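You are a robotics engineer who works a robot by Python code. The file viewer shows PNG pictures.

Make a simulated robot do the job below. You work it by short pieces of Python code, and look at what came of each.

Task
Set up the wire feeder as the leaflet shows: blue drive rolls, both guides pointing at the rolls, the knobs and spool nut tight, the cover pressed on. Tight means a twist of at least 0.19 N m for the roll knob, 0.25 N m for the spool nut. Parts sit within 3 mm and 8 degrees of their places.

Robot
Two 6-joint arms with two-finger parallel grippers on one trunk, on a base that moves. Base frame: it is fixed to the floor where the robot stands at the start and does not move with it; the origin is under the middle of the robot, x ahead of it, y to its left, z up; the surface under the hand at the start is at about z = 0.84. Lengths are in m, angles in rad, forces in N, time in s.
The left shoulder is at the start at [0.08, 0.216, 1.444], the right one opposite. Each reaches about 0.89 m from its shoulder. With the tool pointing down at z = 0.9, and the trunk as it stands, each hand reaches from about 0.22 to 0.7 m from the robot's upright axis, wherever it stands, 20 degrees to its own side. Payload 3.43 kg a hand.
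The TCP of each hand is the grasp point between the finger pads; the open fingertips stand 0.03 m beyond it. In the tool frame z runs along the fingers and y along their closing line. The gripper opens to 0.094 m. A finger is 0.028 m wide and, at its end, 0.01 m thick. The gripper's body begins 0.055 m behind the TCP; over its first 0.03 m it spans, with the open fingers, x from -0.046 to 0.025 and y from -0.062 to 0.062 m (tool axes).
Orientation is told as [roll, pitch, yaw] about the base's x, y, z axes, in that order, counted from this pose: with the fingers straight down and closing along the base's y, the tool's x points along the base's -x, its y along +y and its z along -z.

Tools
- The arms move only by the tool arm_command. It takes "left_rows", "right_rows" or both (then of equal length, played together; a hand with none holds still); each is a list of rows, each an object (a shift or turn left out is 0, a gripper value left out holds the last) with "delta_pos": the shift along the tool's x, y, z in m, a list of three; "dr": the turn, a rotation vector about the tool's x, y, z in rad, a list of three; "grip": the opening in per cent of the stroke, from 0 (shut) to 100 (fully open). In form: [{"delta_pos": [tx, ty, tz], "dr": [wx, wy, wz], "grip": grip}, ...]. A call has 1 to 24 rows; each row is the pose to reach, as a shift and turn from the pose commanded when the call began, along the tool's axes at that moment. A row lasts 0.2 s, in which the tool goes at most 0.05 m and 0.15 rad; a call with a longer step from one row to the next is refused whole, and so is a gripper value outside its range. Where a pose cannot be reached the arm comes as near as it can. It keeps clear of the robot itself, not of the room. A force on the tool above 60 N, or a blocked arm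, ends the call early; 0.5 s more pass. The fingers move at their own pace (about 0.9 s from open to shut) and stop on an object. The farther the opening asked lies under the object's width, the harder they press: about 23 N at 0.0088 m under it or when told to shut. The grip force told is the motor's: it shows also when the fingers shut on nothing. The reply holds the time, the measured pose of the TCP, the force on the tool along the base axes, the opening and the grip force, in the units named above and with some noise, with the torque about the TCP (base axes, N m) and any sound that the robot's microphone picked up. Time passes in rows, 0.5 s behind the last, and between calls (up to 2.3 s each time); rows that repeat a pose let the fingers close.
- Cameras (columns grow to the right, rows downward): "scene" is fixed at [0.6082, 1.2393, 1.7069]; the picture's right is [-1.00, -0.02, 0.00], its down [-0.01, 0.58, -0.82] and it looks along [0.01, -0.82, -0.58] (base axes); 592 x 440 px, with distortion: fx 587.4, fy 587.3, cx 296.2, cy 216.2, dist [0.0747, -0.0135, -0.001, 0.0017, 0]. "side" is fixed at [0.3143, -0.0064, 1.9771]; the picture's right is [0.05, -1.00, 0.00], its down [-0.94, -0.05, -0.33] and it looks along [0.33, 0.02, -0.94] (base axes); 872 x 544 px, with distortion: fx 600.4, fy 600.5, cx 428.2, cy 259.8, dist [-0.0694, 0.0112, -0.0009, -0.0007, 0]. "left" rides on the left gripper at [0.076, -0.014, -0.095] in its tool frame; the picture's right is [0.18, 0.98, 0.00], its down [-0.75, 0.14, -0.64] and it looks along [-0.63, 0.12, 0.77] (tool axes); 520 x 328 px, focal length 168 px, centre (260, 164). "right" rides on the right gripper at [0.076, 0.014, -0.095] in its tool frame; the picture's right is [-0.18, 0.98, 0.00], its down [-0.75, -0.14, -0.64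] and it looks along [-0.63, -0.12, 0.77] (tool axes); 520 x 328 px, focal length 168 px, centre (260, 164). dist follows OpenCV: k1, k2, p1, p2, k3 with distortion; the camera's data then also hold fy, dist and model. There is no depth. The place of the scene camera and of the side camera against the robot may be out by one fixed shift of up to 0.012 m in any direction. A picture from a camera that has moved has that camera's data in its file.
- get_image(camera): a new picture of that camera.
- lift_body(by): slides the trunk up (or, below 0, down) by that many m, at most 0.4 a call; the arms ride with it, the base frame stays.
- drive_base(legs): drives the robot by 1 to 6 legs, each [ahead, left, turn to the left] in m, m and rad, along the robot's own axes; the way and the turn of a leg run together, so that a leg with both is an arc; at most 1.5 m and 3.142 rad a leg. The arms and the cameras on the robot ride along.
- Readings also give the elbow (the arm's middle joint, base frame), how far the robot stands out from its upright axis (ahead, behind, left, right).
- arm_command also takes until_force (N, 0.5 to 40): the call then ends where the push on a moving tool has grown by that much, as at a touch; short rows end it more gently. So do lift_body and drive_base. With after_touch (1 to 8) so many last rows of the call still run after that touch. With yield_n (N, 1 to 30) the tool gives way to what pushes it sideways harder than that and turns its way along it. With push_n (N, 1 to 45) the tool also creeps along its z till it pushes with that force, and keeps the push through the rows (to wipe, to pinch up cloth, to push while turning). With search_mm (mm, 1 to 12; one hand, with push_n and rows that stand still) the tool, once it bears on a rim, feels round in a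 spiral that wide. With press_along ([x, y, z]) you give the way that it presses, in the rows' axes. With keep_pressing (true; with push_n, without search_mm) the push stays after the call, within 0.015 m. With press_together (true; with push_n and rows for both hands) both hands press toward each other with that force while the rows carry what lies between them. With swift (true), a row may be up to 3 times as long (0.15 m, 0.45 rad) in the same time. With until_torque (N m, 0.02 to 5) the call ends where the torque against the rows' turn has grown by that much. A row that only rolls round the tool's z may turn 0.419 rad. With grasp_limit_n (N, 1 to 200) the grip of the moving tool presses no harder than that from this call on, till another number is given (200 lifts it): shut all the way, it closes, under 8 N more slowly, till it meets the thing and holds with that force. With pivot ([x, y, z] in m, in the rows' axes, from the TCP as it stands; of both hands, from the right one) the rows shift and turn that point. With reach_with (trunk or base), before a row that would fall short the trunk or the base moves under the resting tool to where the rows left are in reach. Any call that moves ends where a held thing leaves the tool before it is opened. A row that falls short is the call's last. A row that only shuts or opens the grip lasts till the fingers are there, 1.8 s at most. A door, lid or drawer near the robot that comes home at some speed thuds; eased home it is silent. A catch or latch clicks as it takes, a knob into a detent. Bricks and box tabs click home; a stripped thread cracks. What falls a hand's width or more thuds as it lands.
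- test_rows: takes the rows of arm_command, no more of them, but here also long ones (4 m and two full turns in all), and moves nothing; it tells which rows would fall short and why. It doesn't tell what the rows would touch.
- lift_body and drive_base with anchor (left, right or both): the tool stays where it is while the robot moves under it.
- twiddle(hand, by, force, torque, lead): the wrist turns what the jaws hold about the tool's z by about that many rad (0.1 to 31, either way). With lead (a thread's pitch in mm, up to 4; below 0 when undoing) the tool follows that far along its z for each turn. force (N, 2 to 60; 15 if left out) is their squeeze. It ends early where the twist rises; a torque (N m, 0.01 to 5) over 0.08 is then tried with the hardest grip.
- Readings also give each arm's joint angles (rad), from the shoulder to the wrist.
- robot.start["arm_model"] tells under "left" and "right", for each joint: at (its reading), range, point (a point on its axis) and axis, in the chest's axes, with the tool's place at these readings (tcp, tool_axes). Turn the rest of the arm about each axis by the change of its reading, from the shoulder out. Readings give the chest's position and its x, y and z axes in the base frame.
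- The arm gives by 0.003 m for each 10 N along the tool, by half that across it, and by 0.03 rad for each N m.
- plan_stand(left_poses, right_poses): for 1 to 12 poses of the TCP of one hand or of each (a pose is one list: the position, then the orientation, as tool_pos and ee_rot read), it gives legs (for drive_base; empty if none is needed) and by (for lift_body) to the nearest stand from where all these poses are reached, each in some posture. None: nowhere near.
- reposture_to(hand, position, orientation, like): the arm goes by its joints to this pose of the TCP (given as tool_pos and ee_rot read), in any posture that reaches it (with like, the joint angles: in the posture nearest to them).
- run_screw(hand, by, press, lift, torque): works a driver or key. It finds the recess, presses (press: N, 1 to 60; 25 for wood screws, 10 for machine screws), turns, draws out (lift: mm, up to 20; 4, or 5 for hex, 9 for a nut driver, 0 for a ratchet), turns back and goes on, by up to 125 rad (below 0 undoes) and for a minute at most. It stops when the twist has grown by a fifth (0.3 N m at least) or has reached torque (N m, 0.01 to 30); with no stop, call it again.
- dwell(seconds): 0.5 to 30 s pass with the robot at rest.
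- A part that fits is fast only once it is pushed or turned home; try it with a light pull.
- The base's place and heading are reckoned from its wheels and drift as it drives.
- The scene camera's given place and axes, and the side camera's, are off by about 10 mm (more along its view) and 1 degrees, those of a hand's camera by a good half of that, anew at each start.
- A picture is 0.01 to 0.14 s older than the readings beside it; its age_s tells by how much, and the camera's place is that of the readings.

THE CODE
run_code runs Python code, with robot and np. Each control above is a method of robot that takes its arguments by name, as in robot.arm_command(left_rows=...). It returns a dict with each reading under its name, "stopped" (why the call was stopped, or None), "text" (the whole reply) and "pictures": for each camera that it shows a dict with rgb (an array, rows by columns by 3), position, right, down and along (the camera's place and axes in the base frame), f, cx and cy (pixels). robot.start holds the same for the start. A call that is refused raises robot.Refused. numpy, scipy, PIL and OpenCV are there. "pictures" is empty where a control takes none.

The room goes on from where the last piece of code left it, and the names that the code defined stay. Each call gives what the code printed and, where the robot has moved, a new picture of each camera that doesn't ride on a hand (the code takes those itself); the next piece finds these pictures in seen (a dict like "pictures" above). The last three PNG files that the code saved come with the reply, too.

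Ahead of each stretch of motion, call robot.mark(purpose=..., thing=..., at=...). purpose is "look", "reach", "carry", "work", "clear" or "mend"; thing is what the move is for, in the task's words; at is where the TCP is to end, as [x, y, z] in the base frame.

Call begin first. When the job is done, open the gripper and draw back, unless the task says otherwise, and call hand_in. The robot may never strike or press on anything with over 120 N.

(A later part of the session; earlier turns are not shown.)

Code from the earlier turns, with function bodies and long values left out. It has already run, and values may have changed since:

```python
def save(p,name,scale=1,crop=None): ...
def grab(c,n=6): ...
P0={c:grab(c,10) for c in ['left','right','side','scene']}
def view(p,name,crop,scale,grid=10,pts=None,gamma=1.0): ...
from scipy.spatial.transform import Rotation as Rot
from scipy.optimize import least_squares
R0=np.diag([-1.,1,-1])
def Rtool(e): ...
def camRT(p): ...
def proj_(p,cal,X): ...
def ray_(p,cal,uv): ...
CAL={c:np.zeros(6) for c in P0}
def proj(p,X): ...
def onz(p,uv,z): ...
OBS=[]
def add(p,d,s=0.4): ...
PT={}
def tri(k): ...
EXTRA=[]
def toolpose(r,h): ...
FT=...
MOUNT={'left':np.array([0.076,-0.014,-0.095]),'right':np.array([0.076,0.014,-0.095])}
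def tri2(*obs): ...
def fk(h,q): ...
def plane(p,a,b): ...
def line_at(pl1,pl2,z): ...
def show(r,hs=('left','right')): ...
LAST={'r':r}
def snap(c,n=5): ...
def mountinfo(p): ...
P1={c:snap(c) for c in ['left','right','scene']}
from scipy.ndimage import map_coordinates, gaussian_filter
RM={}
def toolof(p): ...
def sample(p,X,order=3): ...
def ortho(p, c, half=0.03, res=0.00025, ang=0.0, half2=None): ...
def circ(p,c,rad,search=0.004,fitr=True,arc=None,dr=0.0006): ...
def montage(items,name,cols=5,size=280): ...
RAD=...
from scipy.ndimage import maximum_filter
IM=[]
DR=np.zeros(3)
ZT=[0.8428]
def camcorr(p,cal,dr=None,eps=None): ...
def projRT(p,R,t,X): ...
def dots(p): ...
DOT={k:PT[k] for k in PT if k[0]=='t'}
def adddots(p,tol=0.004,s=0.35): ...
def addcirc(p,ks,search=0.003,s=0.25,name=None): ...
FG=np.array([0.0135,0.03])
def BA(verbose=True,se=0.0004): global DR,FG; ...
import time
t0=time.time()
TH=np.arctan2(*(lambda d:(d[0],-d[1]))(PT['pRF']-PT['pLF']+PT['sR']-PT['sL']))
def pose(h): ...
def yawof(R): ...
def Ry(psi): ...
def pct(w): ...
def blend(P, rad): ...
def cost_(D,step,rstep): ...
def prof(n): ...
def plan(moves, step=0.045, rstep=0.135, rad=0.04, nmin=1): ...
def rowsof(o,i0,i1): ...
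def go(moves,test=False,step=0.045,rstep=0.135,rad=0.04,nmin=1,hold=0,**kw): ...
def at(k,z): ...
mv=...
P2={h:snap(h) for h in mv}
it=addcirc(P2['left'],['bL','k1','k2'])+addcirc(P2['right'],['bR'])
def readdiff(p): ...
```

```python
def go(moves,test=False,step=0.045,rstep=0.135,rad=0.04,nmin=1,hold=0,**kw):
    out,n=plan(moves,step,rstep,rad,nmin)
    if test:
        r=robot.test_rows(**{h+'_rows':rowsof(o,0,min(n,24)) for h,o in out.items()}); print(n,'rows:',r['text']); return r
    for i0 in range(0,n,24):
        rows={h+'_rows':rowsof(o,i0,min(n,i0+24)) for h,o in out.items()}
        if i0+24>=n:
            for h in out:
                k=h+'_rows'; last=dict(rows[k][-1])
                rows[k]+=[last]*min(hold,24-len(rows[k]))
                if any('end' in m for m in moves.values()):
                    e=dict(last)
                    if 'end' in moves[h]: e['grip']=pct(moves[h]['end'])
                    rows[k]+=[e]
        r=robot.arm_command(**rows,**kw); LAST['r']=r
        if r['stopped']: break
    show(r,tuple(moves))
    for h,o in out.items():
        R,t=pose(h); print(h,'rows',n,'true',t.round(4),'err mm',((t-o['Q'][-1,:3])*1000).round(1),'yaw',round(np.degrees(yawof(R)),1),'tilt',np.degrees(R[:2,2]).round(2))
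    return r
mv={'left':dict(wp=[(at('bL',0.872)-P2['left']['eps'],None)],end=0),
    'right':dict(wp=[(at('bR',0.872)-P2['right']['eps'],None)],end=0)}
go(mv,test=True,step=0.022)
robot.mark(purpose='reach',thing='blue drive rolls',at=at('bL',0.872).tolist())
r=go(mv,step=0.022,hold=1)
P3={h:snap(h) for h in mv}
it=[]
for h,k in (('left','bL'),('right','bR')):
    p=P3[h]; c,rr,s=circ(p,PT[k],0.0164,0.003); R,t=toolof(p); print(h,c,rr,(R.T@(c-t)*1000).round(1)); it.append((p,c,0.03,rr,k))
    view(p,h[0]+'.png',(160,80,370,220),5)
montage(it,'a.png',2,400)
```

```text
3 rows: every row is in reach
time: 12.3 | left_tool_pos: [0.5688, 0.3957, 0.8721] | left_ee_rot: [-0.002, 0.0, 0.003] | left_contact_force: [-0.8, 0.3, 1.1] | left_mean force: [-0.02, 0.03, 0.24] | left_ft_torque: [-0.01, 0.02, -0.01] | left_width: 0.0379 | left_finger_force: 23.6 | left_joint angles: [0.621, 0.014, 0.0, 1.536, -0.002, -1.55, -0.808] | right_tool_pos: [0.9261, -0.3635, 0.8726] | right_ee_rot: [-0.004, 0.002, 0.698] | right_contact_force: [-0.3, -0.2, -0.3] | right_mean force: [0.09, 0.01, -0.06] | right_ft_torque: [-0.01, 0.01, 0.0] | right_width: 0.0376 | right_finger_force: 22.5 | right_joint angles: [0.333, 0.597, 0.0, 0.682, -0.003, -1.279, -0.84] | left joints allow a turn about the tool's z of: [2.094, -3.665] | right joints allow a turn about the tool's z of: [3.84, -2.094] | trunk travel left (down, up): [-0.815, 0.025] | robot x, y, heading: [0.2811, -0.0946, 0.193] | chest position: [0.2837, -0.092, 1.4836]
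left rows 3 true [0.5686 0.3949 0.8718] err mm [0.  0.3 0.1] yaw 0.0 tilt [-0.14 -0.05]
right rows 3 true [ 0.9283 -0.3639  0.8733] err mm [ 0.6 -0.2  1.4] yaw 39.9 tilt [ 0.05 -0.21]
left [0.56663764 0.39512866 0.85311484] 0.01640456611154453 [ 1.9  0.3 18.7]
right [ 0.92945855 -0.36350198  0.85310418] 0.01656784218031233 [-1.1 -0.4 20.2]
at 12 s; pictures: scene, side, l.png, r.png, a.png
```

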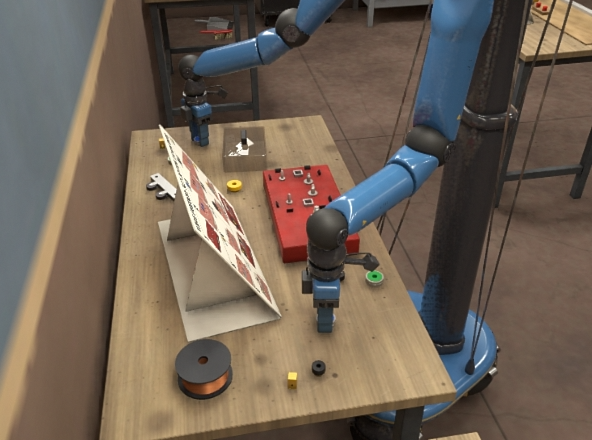

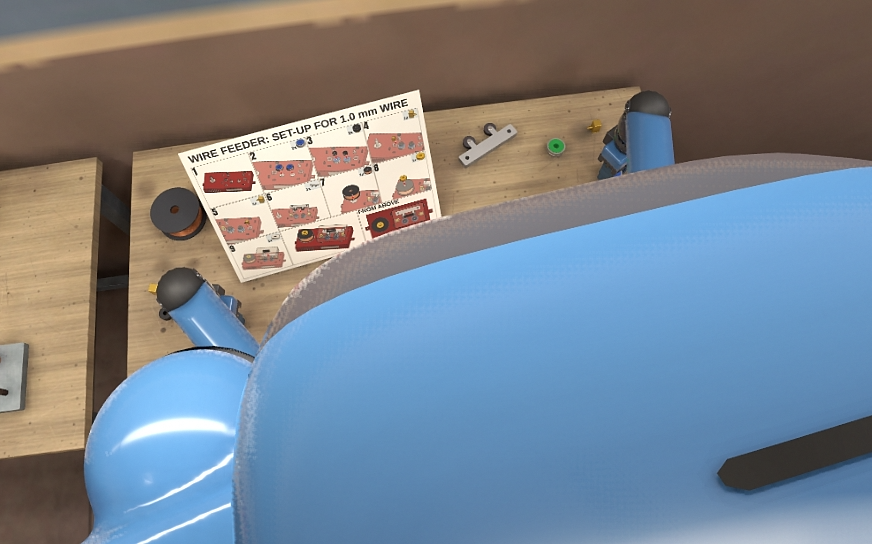

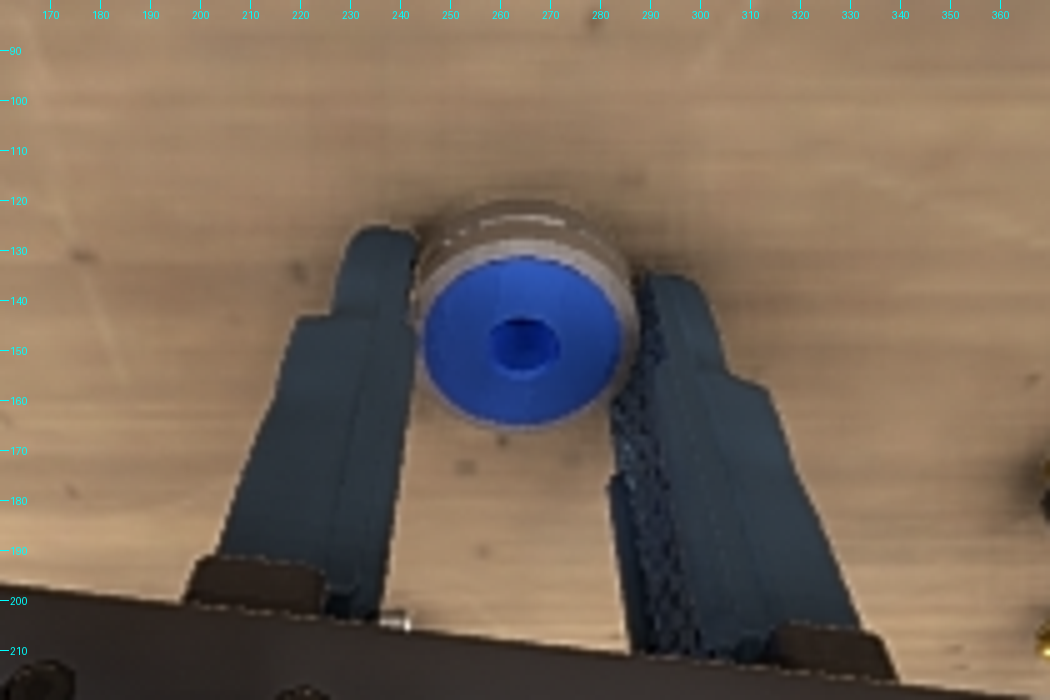

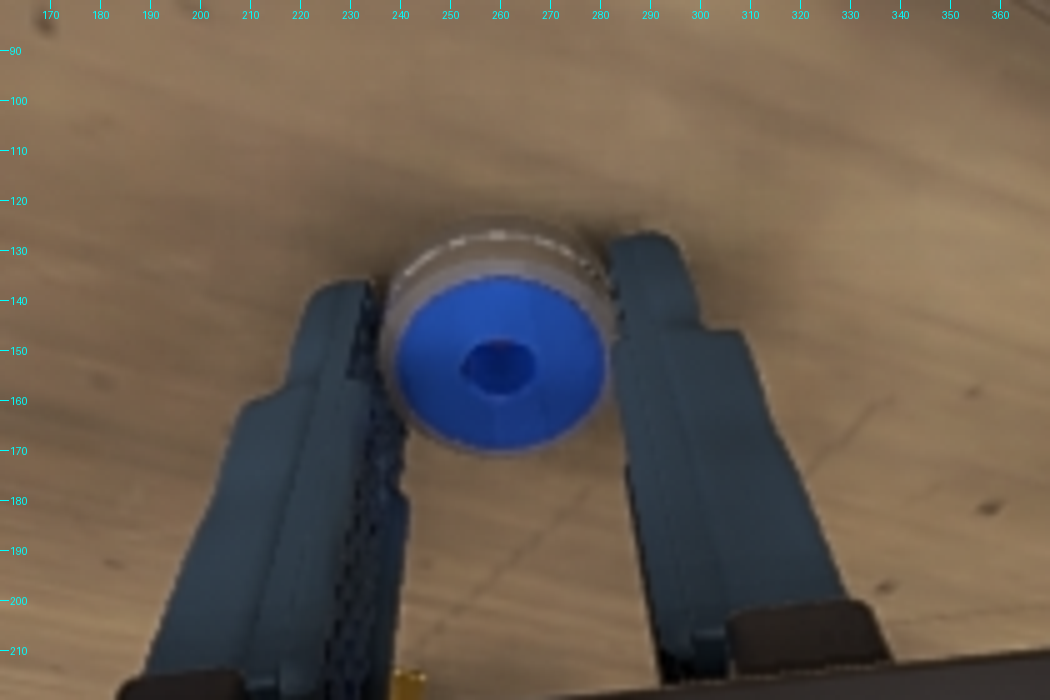

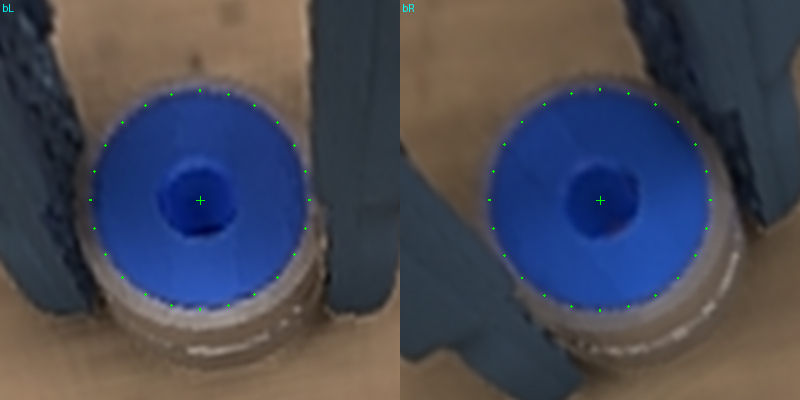

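```python
OFF={'left':np.array([0.0019,0.0003,0]),'right':np.array([-0.0011,-0.0004,0])}
def over(k,z,h,psi): return at(k,z)-Ry(psi)@OFF[h]
yL=TH-np.pi/2; yR=TH+np.pi/2
_,tl=pose('left');_,tr=pose('right')
mv={'left':dict(wp=[(at(tl,1.005),0.0),(at('spT',1.005),yL*0.7),(over('rLT',1.005,'left',yL),yL),(over('rLT',0.958,'left',yL),yL)],rad=0.05),
    'right':dict(wp=[(at(tr,0.99),None),(np.array([0.64,-0.25,0.99]),yR)],rad=0.06)}
go(mv,test=True)
robot.mark(purpose='carry',thing='blue drive roll',at=over('rLT',0.958,'left',yL).tolist())
r=go(mv)
P4={h:snap(h) for h in mv}
for h in mv:
    view(P4[h],h[0]+'.png',(0,0,520,270),3,grid=20,pts=proj(P4[h],np.array([PT[k] for k in PT if k[0]!='t'])))
```

```text
15 rows: every row is in reach
time: 15.8 | left_tool_pos: [0.588, -0.0053, 0.9574] | left_ee_rot: [-0.002, 0.006, -1.386] | left_contact_force: [0.3, -0.2, -1.0] | left_ft_torque: [-0.05, 0.01, 0.0] | left_width: 0.0379 | left_finger_force: 23.2 | left_joint angles: [-0.677, -0.138, 0.0, 1.957, -0.003, -1.824, -0.899] | right_tool_pos: [0.6387, -0.25, 0.9903] | right_ee_rot: [0.004, 0.002, 1.763] | right_contact_force: [-0.1, -1.2, -0.6] | right_ft_torque: [0.02, 0.03, -0.01] | right_width: 0.0376 | right_finger_force: 23.0 | right_joint angles: [0.031, -0.305, 0.0, 2.21, 0.0, -1.908, -1.604] | left joints allow a turn about the tool's z of: [2.094, -3.84] | right joints allow a turn about the tool's z of: [4.538, -1.396] | trunk travel left (down, up): [-0.815, 0.025] | robot x, y, heading: [0.2811, -0.0946, 0.193] | chest position: [0.2843, -0.0905, 1.4836]
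left rows 15 true [ 0.5885 -0.0042  0.957 ] err mm [-0.6  1.4 -1. ] yaw -79.5 tilt [-0.25  0.21]
right rows 15 true [ 0.6391 -0.2517  0.9915] err mm [-0.9 -1.7  1.5] yaw 101.1 tilt [-0.2  -0.07]
at 16 s; pictures: scene, side, l.png, r.png
```

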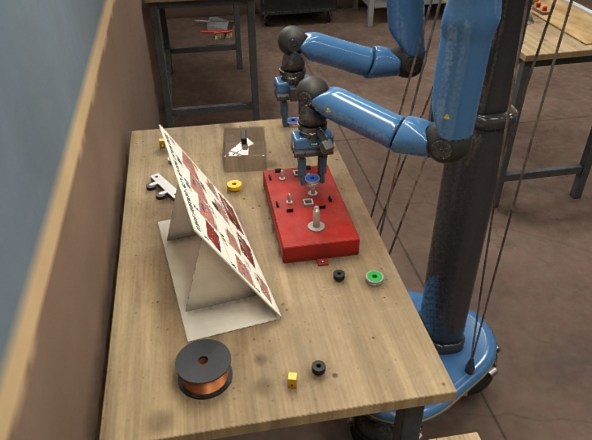

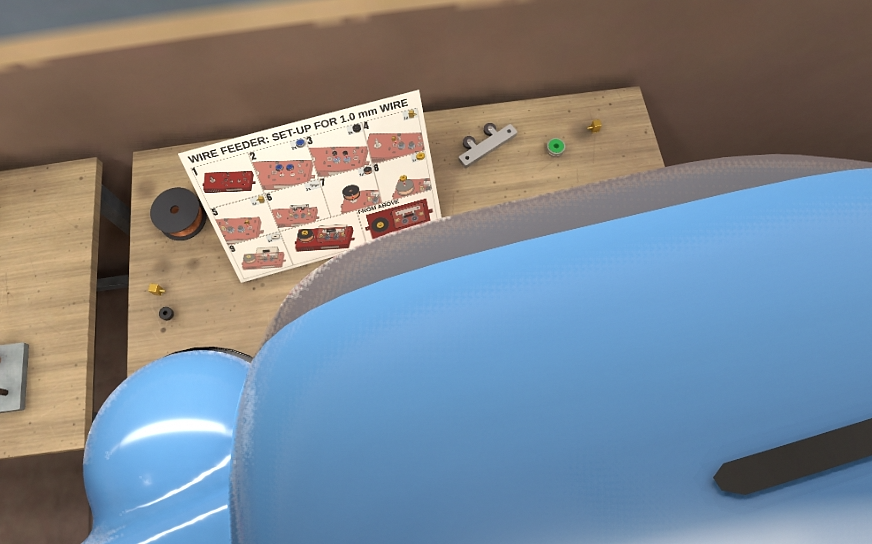

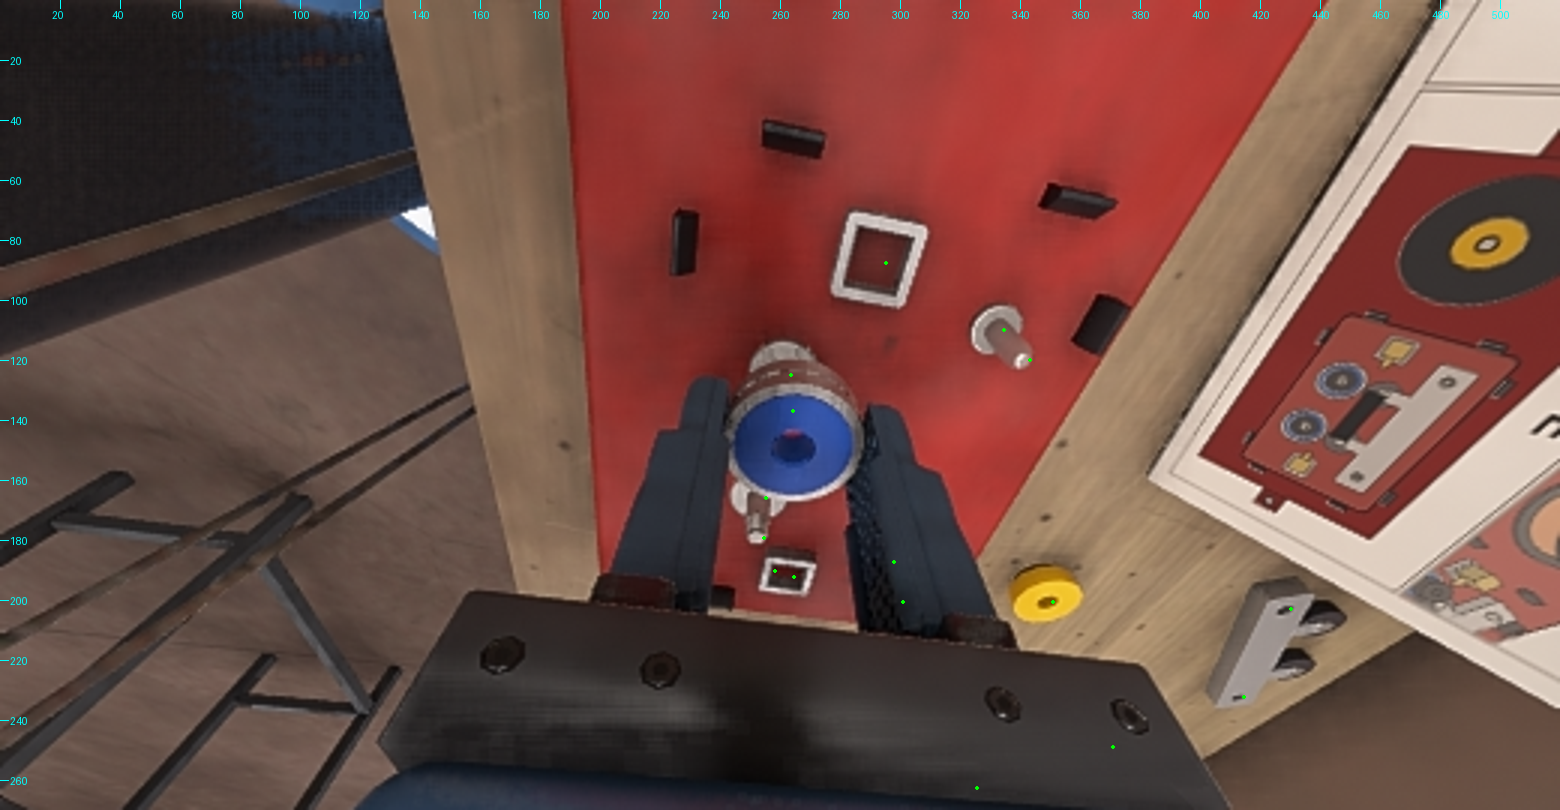

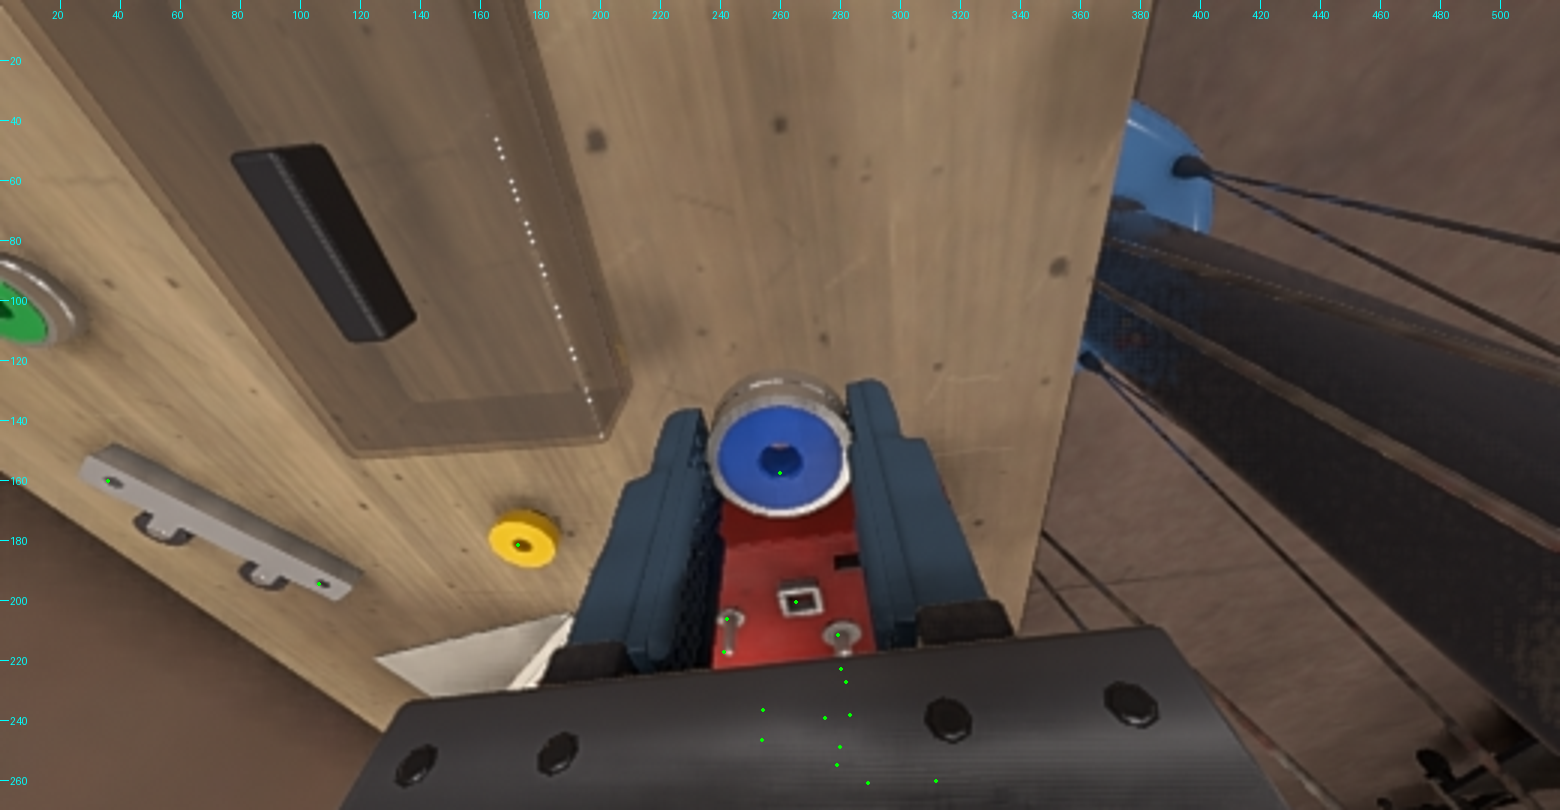

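```python
from scipy.optimize import minimize
def square(p,c,halfs,ang,search=0.004,fitang=False,dr=0.0006,sign=None,fitsize=True):
    c=np.array(c,float); res=0.0002; half=max(halfs)*1.5+search+0.003
    o=ortho(p,c,half,res); n=o.shape[0]//2
    s_=np.linspace(-.8,.8,14)
    def score(x):
        tot=0; a=x[3]; e1=np.array([np.cos(a),np.sin(a)]); e2=np.array([-np.sin(a),np.cos(a)])
        for hh in halfs:
            hh=hh+x[2]*(1 if hh==max(halfs) else -1)
            N=np.repeat([e1,e2,-e1,-e2],len(s_),0); T=np.concatenate([np.outer(s_*hh,e) for e in (e2,e1,e2,e1)])
            def s(r):
                Q=x[:2]+N*r+T; I=n-.5-Q[:,0]/res; J=n-.5-Q[:,1]/res
                return np.stack([map_coordinates(o[...,k],[I,J],order=1,mode='nearest') for k in range(3)],-1)
            tot+=np.mean(np.linalg.norm(s(hh+dr)-s(hh-dr),axis=1)**0.8)
        return tot
    g=np.arange(-search,search+1e-9,0.0005)
    best=max(((score(np.array([a,b,0,ang])),a,b) for a in g for b in g))
    sc_=np.array([1000,1000,1000,20.]); x0=np.array([best[1],best[2],0,ang])*sc_
    mask=np.array([1,1,1 if fitsize else 0,1 if fitang else 0])
    s=minimize(lambda y:-score((x0+y*mask)/sc_),np.zeros(4),method='Nelder-Mead',options=dict(xatol=0.01,fatol=1e-3,initial_simplex=np.r_[np.zeros((1,4)),np.eye(4)*.3])); x=(x0+s.x*mask)/sc_
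    return c+np.r_[x[:2],0],x[2],x[3]
def addsq(p,ks,search=0.004,s=0.25):
    items=[]
    for k in ks:
        c,d,a=square(p,PT[k],(0.0118,0.0088),TH,search,True)
        OBS[:]=[o for o in OBS if not(o[0] is p and o[1]==k)]
        OBS.append((p,k,proj(p,c)[0],s)); items.append((p,c,0.025,[0.0118+d,0.0088-d],k+' %.1f %.1f d%.1f a%.1f'%(*((c-PT[k])[:2]*1000),d*1000,np.degrees(a))))
    return items
RAD.update(pLT=0.002,pRT=0.002,nut=0.0198)
p=P4['left']; q=P4['right']
it=addsq(p,['sL','sR'])+addcirc(p,['pLF','rRT','nut','pLT'],0.004)+addsq(q,['sR'])+addcirc(q,['nut','rRF','barR','pRF'],0.004)+addsq(P0['left'],['sL'],0.002)+addsq(P1['left'],['sL'],0.002)+addsq(P0['right'],['sR'],0.002)
montage(it,'a.png',5,280)
print(adddots(p,0.005),adddots(q,0.005))
view(p,'b.png',(380,40,520,200),7)
```

```text
3 13
at 16 s; pictures: a.png, b.png
```

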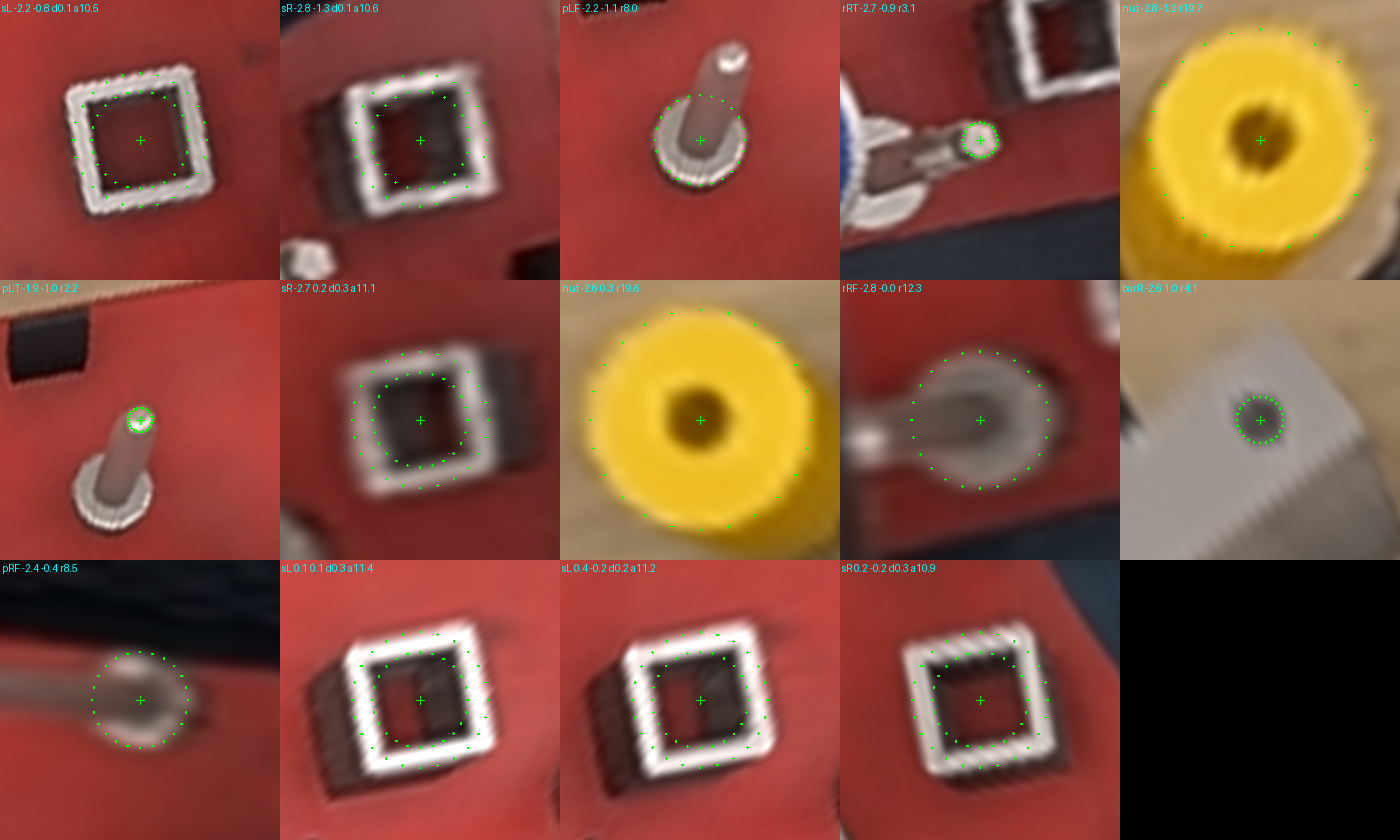

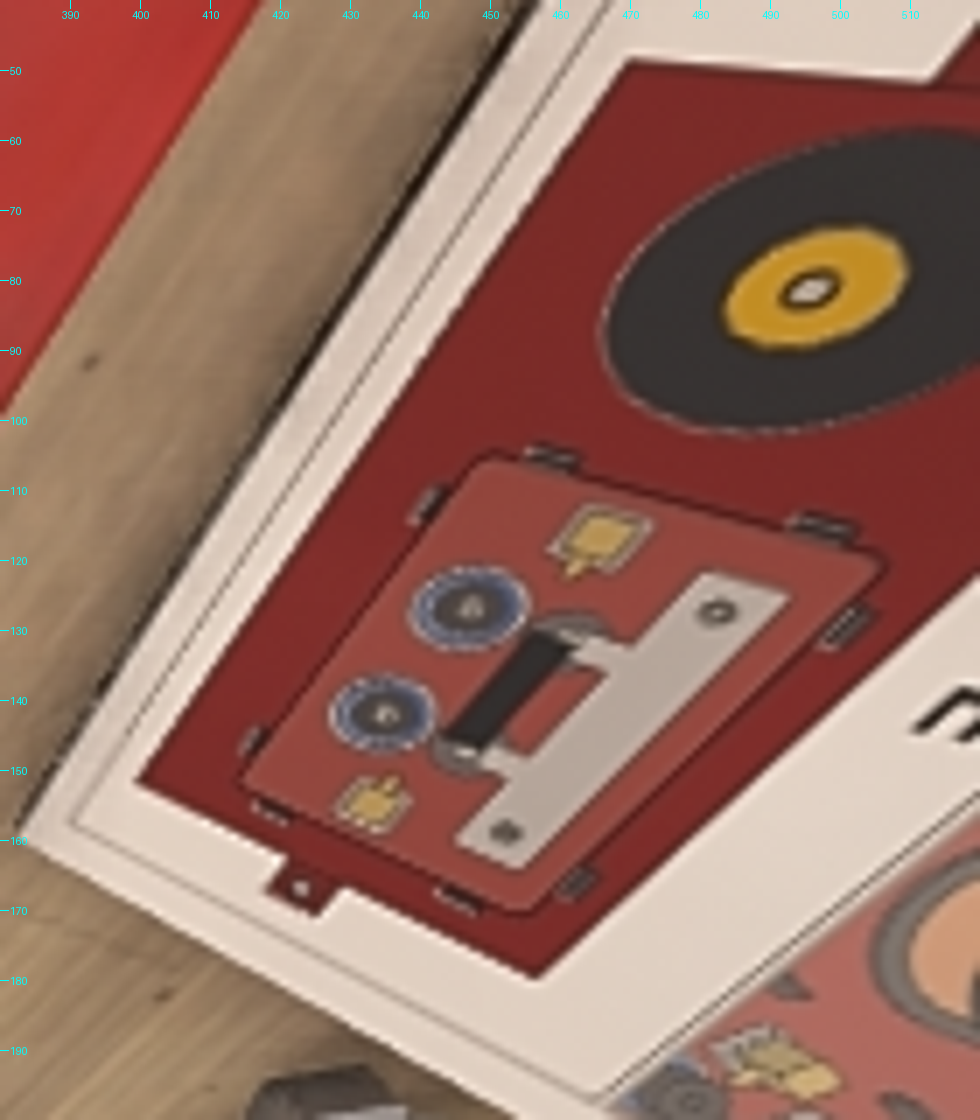

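```python
BA(se=0.001)
for h in('left','right'): print(h,readdiff(P4[h]),(P4[h]['eps']*1000).round(1))
def tooltrue(p):
    R,t=toolof(p); return R,t+p.get('eps',np.zeros(3))
def heldcirc(p,zt,rad,search=0.004,guess=(0,0)):
    R,t=tooltrue(p); c,rr,s=circ(p,t+R@np.array([guess[0],guess[1],zt]),rad,search); return c,rr,R.T@(c-t)
c,rr,o=heldcirc(P4['left'],0.0187,0.0164); print(c,rr,o, (PT['rLT']-c)*1000)
c2,rr,o=heldcirc(P4['right'],0.0196,0.0164); print(c2,rr,o)
```

```text
cost 42.6 583 dots 50 DR [-0.9 -2.4  3.3] zt 0.8379 FG [0.013  0.0298]
left [-2.6 -2.8 -1. ] [ 0.19 -0.3   0.07]
right [-0.7 -5.1  6.2] [ 0.38  0.34 -0.16]
side [ 5.3 -7.5  6.2] [ 0.04 -0.41  0.5 ]
scene [-9.7  1.3 -3.1] [-0.42  0.33  0.73]
eps [('l', [0.5, -0.4, 0.4]), ('r', [-0.7, 0.4, -0.1]), ('s', [0.1, 0.0, 0.0]), ('s', [0.1, -0.0, -0.0]), ('l', [-0.6, 0.0, -0.4]), ('r', [-0.6, 0.9, -0.1]), ('l', [-1.3, -0.4, 0.4]), ('r', [0.1, -0.6, 0.0]), ('l', [1.8, 0.8, -0.1]), ('r', [1.6, -0.4, -0.1])]
bL [0.5672, 0.3942, 0.8532] []
bR [0.9278, -0.3644, 0.8532] []
barL [0.9498, -0.0579, 0.8517] []
barR [1.0184, -0.1461, 0.8517] []
gL [0.4568, 0.2699, 0.8532] []
gR [0.9856, -0.2466, 0.8532] []
guL [0.6316, 0.5508, 0.8658] []
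k1 [0.5341, 0.2651, 0.8572] []
k2 [0.5846, 0.5204, 0.8572] []
nut [0.7988, -0.102, 0.8568] []
pLF [0.647, 0.0359, 0.8916] []
pLT [0.647, 0.0358, 0.9143] []
pRF [0.6679, -0.0744, 0.8915] []
pRT [0.6679, -0.0743, 0.9143] []
rLF [0.5884, -0.0037, 0.8917] []
rLT [0.5885, -0.0036, 0.9156] []
rRF [0.5988, -0.0589, 0.8917] []
rRT [0.5988, -0.0588, 0.9155] []
sL [0.6002, 0.0412, 0.8958] []
sR [0.6263, -0.0966, 0.8958] []
scL [0.5684, 0.2078, 0.844] []
scR [0.6364, -0.15, 0.844] []
spF [0.5823, 0.1355, 0.8906] []
spT [0.5823, 0.1356, 0.9449] []
spool [0.7929, 0.5302, 0.8833] []
left [-0.5 -1.1  0.4] [ 1.8  0.8 -0.1]
right [-0.4  1.7 -1.2] [ 1.6 -0.4 -0.1]
[ 0.59016038 -0.00144809  0.93822323] 0.016431141156641432 [0.00185153 0.00028191 0.01870727] [ -1.69218382  -2.17978482 -22.67203898]
[ 0.6407755  -0.25139286  0.97180112] 0.016468845809675017 [-0.00074471 -0.00030581  0.01959844]
at 16 s; pictures: none, as the robot has not moved
```

```python
_,t=pose('left'); d=(PT['rLT']-c)*[1,1,0]
mv={'left':dict(wp=[(t+d+[0,0,-0.005],None),(at(t+d,0.9235),None)],rad=0.002)}
robot.mark(purpose='carry',thing='blue drive roll',at=at(t+d,0.9257).tolist())
r=go(mv,step=0.005,until_force=6)
p=snap('left'); view(p,'l.png',(160,40,400,220),5)
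```

```text
time: 17.4 | left_tool_pos: [0.5885, -0.0079, 0.9414] | left_ee_rot: [-0.003, 0.008, -1.387] | left_contact_force: [-0.2, 0.7, -0.9] | left_ft_torque: [0.0, -0.02, 0.01] | left_width: 0.0379 | left_finger_force: 22.5 | left_joint angles: [-0.688, -0.145, 0.0, 1.916, -0.003, -1.777, -0.89] | left joints allow a turn about the tool's z of: [2.094, -3.84] | trunk travel left (down, up): [-0.815, 0.025] | robot x, y, heading: [0.2812, -0.0946, 0.193] | chest position: [0.2841, -0.0918, 1.4847] | stopped in row 6 (left hand): the force on the tool changed by as much as was asked; the commanded pose now lies on the row's line, as far along as the tool got
left rows 9 true [ 0.5863 -0.0075  0.9421] err mm [-0.5 -1.1 18.6] yaw -79.4 tilt [-0.11  0.23]
at 17 s; pictures: scene, side, l.png
```

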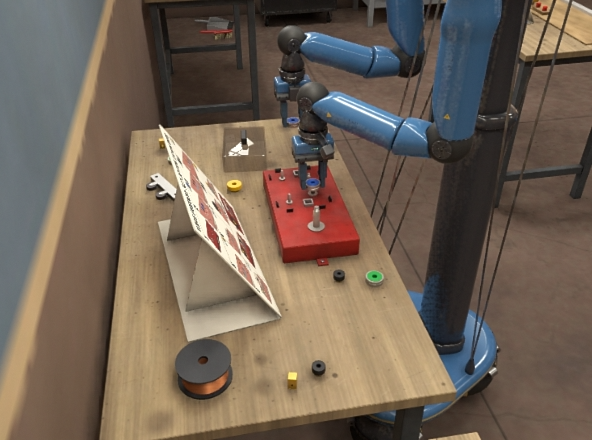

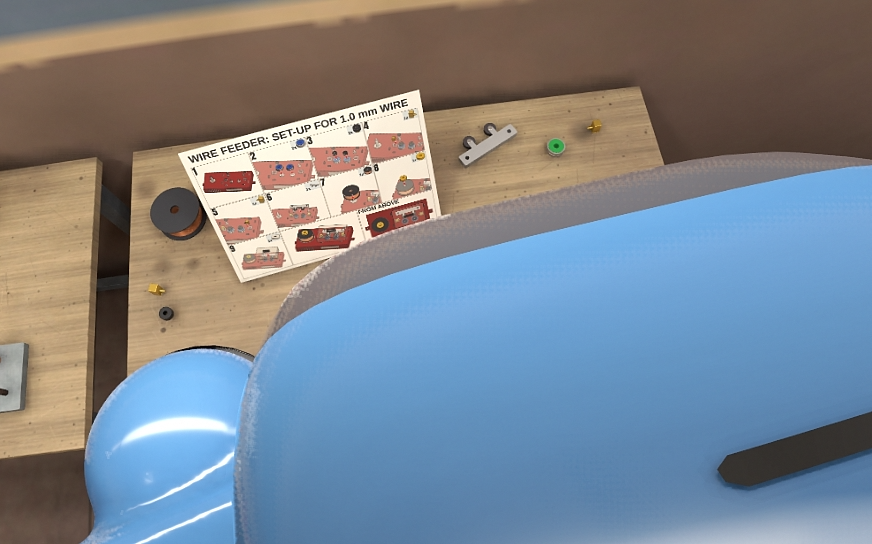

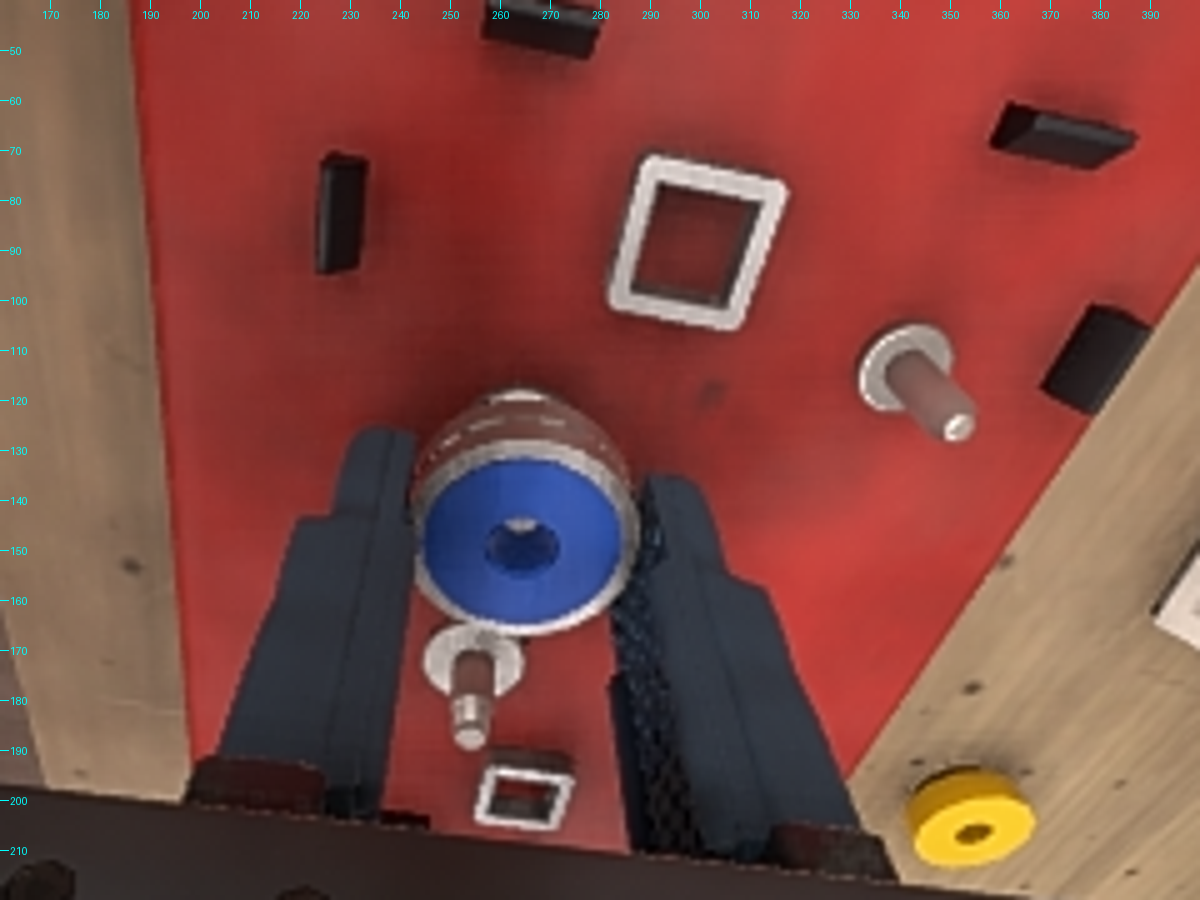

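```python
def local(p,circs=(),sqs=(),search=0.004,show_=None):
    # shift of this picture's camera against the feeder model
    p['eps']=np.zeros(3); obs=[]; it=[]
    for k in circs:
        c,rr,s=circ(p,PT[k],RAD[k],search); obs.append((k,proj(p,c)[0])); it.append((p,c,0.025,rr,k))
    for k in sqs:
        c,d,a=square(p,PT[k],(0.0119,0.0087),TH,search); obs.append((k,proj(p,c)[0])); it.append((p,c,0.025,[0.0119,0.0087],k))
    if show_: montage(it,show_,6,240)
    X=np.array([PT[k] for k,_ in obs]); uv=np.array([u for _,u in obs])
    def f(e):
        R,t=camcorr(p,CAL[p['cam']],None,e); return np.r_[((projRT(p,R,t,X)-uv)/0.3).ravel(),e/[0.003,0.003,0.0007]]
    s=least_squares(f,np.zeros(3),loss='soft_l1',x_scale=0.001); p['eps']=s.x
    print('eps',(s.x*1000).round(1),'res px',{k:(s.fun[2*i:2*i+2]*.3).round(1).tolist() for i,(k,_) in enumerate(obs)},'read-cam',readdiff(p))
    return obs
local(p,['pLF','rRT','rRF','pLT'],['sL','sR'])
c,rr,o=heldcirc(p,0.0187,0.0164); print(c,rr,o, (PT['rLT']-c)*1000)
```

```text
eps [ 2.3  0.9 -0.1] res px {'pLF': [0.1, 0.0], 'rRT': [-0.0, 0.0], 'rRF': [0.0, -0.0], 'pLT': [-0.1, 0.0], 'sL': [0.1, -0.0], 'sR': [-0.1, -0.0]} read-cam [ 2.2 -0.4 -0.7]
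[ 0.58860181 -0.00465659  0.92324521] 0.016367386049981798 [0.00176468 0.00032013 0.01870728] [-0.13361162  1.02871463 -7.69401659]
at 17 s; pictures: none, as the robot has not moved
```

```python
_,t=pose('left'); d=(PT['rLT']-c)*[1,1,0]
mv={'left':dict(wp=[(t+d*1.1,None),(at(t+d*1.1,0.9235),None)],rad=0.0005)}
r=go(mv,step=0.004,until_force=8)
p=snap('left'); view(p,'l.png',(160,40,400,220),5)
local(p,['pLF','rRT','rRF','pLT'],['sL','sR'])
c,rr,o=heldcirc(p,0.0187,0.0164); print(c,rr,o, (PT['rLT']-c)*1000)
```

```text
time: 19.4 | left_tool_pos: [0.5875, -0.0063, 0.9263] | left_ee_rot: [0.003, -0.005, -1.386] | left_contact_force: [0.5, 0.0, 0.6] | left_ft_torque: [0.03, 0.0, 0.01] | left_width: 0.0379 | left_finger_force: 23.4 | left_joint angles: [-0.681, -0.157, 0.0, 1.881, 0.0, -1.719, -0.895] | left joints allow a turn about the tool's z of: [2.094, -3.84] | trunk travel left (down, up): [-0.815, 0.025] | robot x, y, heading: [0.2812, -0.0946, 0.193] | chest position: [0.2841, -0.0914, 1.4846] | stopped in row 7 (left hand): the force on the tool changed by as much as was asked; the commanded pose now lies on the row's line, as far along as the tool got
left rows 7 true [ 0.5877 -0.0053  0.9269] err mm [1.5 1.1 3.4] yaw -79.4 tilt [ 0.23 -0.2 ]
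eps [0.7 0.3 0.4] res px {'pLF': [0.0, -0.0], 'rRT': [-0.0, 0.1], 'rRF': [-0.1, 0.1], 'pLT': [-0.1, 0.0], 'sL': [0.1, -0.1], 'sR': [0.1, 0.0]} read-cam [-0.2 -1.  -0.6]
[ 0.58849301 -0.00320608  0.90860754] 0.016408919978520144 [0.00173902 0.00033531 0.01869396] [-0.02481425 -0.42179178  6.94365507]
at 19 s; pictures: scene, side, l.png
```

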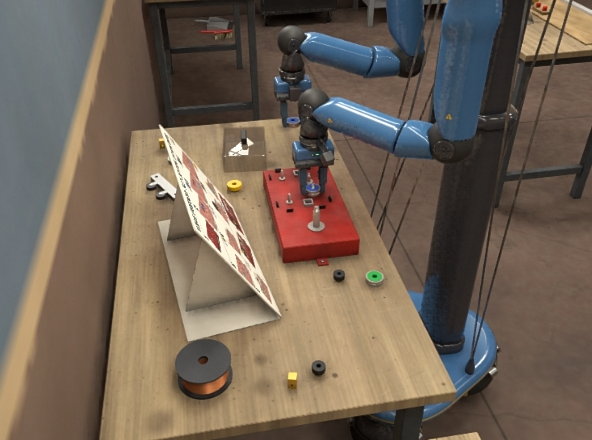

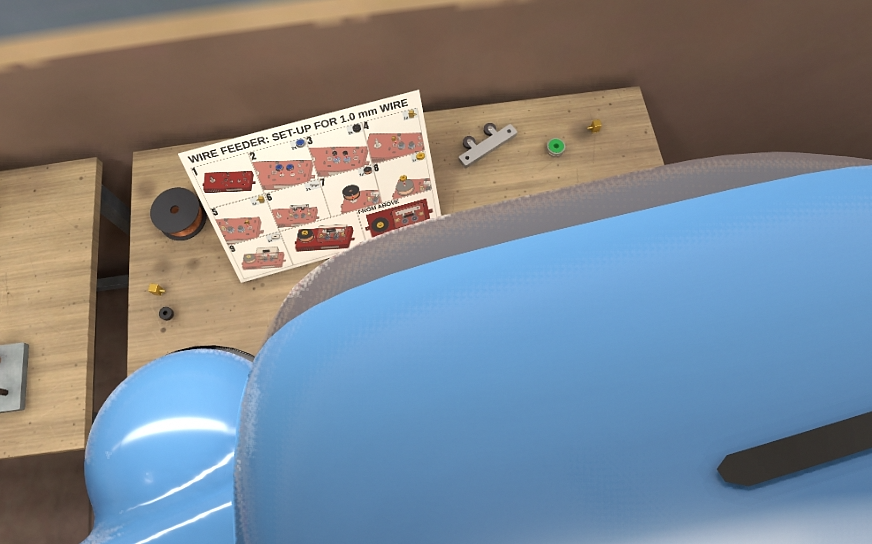

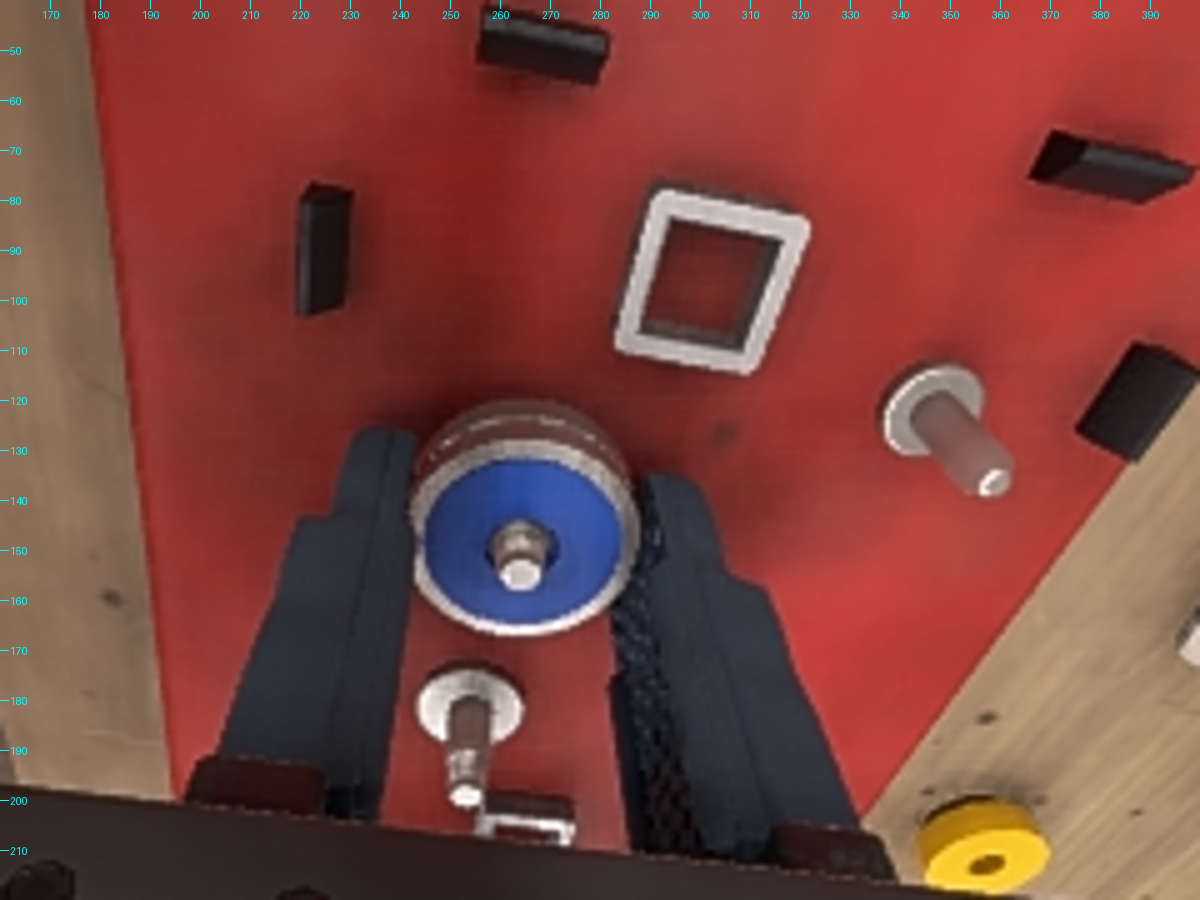

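```python
def grip(h,w,**kw):
    r=robot.arm_command(**{h+'_rows':[dict(grip=pct(w))]},**kw); LAST['r']=r; show(r,(h,)); return r
robot.mark(purpose='clear',thing='blue drive roll',at=at('rLT',0.995).tolist())
grip('left',0.050)
_,tl=pose('left');_,tr=pose('right')
OFF['right']=np.array([-0.00075,-0.0003,0])
E=np.array([0.0015,0.0,0])
mv={'left':dict(wp=[(at(tl,1.0),yL),(at('spT',1.0),yL*0.55),(at('k1',0.99),TH-0.15),(at('k1',0.91),TH)],rad=0.05),
    'right':dict(wp=[(over('rRT',0.99,'right',yR)-E,yR),(over('rRT',0.957,'right',yR)-E,yR)],rad=0.04)}
go(mv,test=True)
robot.mark(purpose='carry',thing='blue drive roll',at=over('rRT',0.957,'right',yR).tolist())
r=go(mv)
P5={h:snap(h) for h in mv}
for h in mv:
    view(P5[h],h[0]+'.png',(0,0,520,270),3,grid=20,pts=proj(P5[h],np.array([PT[k] for k in PT if k[0]!='t'])))
```

```text
time: 20.2 | left_tool_pos: [0.5875, -0.0063, 0.926] | left_ee_rot: [0.004, -0.005, -1.386] | left_contact_force: [-0.1, 0.0, 0.2] | left_mean force: [-0.04, 0.13, 0.59] | left_ft_torque: [-0.01, 0.02, -0.03] | left_width: 0.0499 | left_finger_force: 0.1 | left_joint angles: [-0.681, -0.157, 0.0, 1.88, 0.0, -1.717, -0.895] | left joints allow a turn about the tool's z of: [2.094, -3.84] | trunk travel left (down, up): [-0.815, 0.025] | robot x, y, heading: [0.2811, -0.0946, 0.193] | chest position: [0.2838, -0.0913, 1.4847]
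15 rows: every row is in reach
time: 23.6 | left_tool_pos: [0.5322, 0.2619, 0.9112] | left_ee_rot: [0.001, 0.004, 0.192] | left_contact_force: [0.1, 0.0, 0.3] | left_ft_torque: [-0.02, -0.01, 0.01] | left_width: 0.0499 | left_finger_force: 0.0 | left_joint angles: [0.349, -0.305, 0.0, 1.958, -0.003, -1.656, -0.349] | right_tool_pos: [0.596, -0.0562, 0.9544] | right_ee_rot: [0.006, 0.0, 1.761] | right_contact_force: [-0.8, 0.1, -0.8] | right_ft_torque: [0.01, -0.03, -0.01] | right_width: 0.0376 | right_finger_force: 23.2 | right_joint angles: [-0.682, -0.145, 0.0, 1.96, 0.002, -1.819, -0.887] | left joints allow a turn about the tool's z of: [2.618, -3.316] | right joints allow a turn about the tool's z of: [3.84, -2.094] | trunk travel left (down, up): [-0.815, 0.025] | robot x, y, heading: [0.2811, -0.0946, 0.193] | chest position: [0.2839, -0.0913, 1.4847]
left rows 15 true [0.5321 0.2628 0.9115] err mm [-2.1 -2.2  1.5] yaw 10.8 tilt [-0.16  0.06]
right rows 15 true [ 0.5964 -0.0585  0.9559] err mm [-0.8  1.  -1.1] yaw 100.9 tilt [-0.29 -0.08]
at 24 s; pictures: scene, side, l.png, r.png
```

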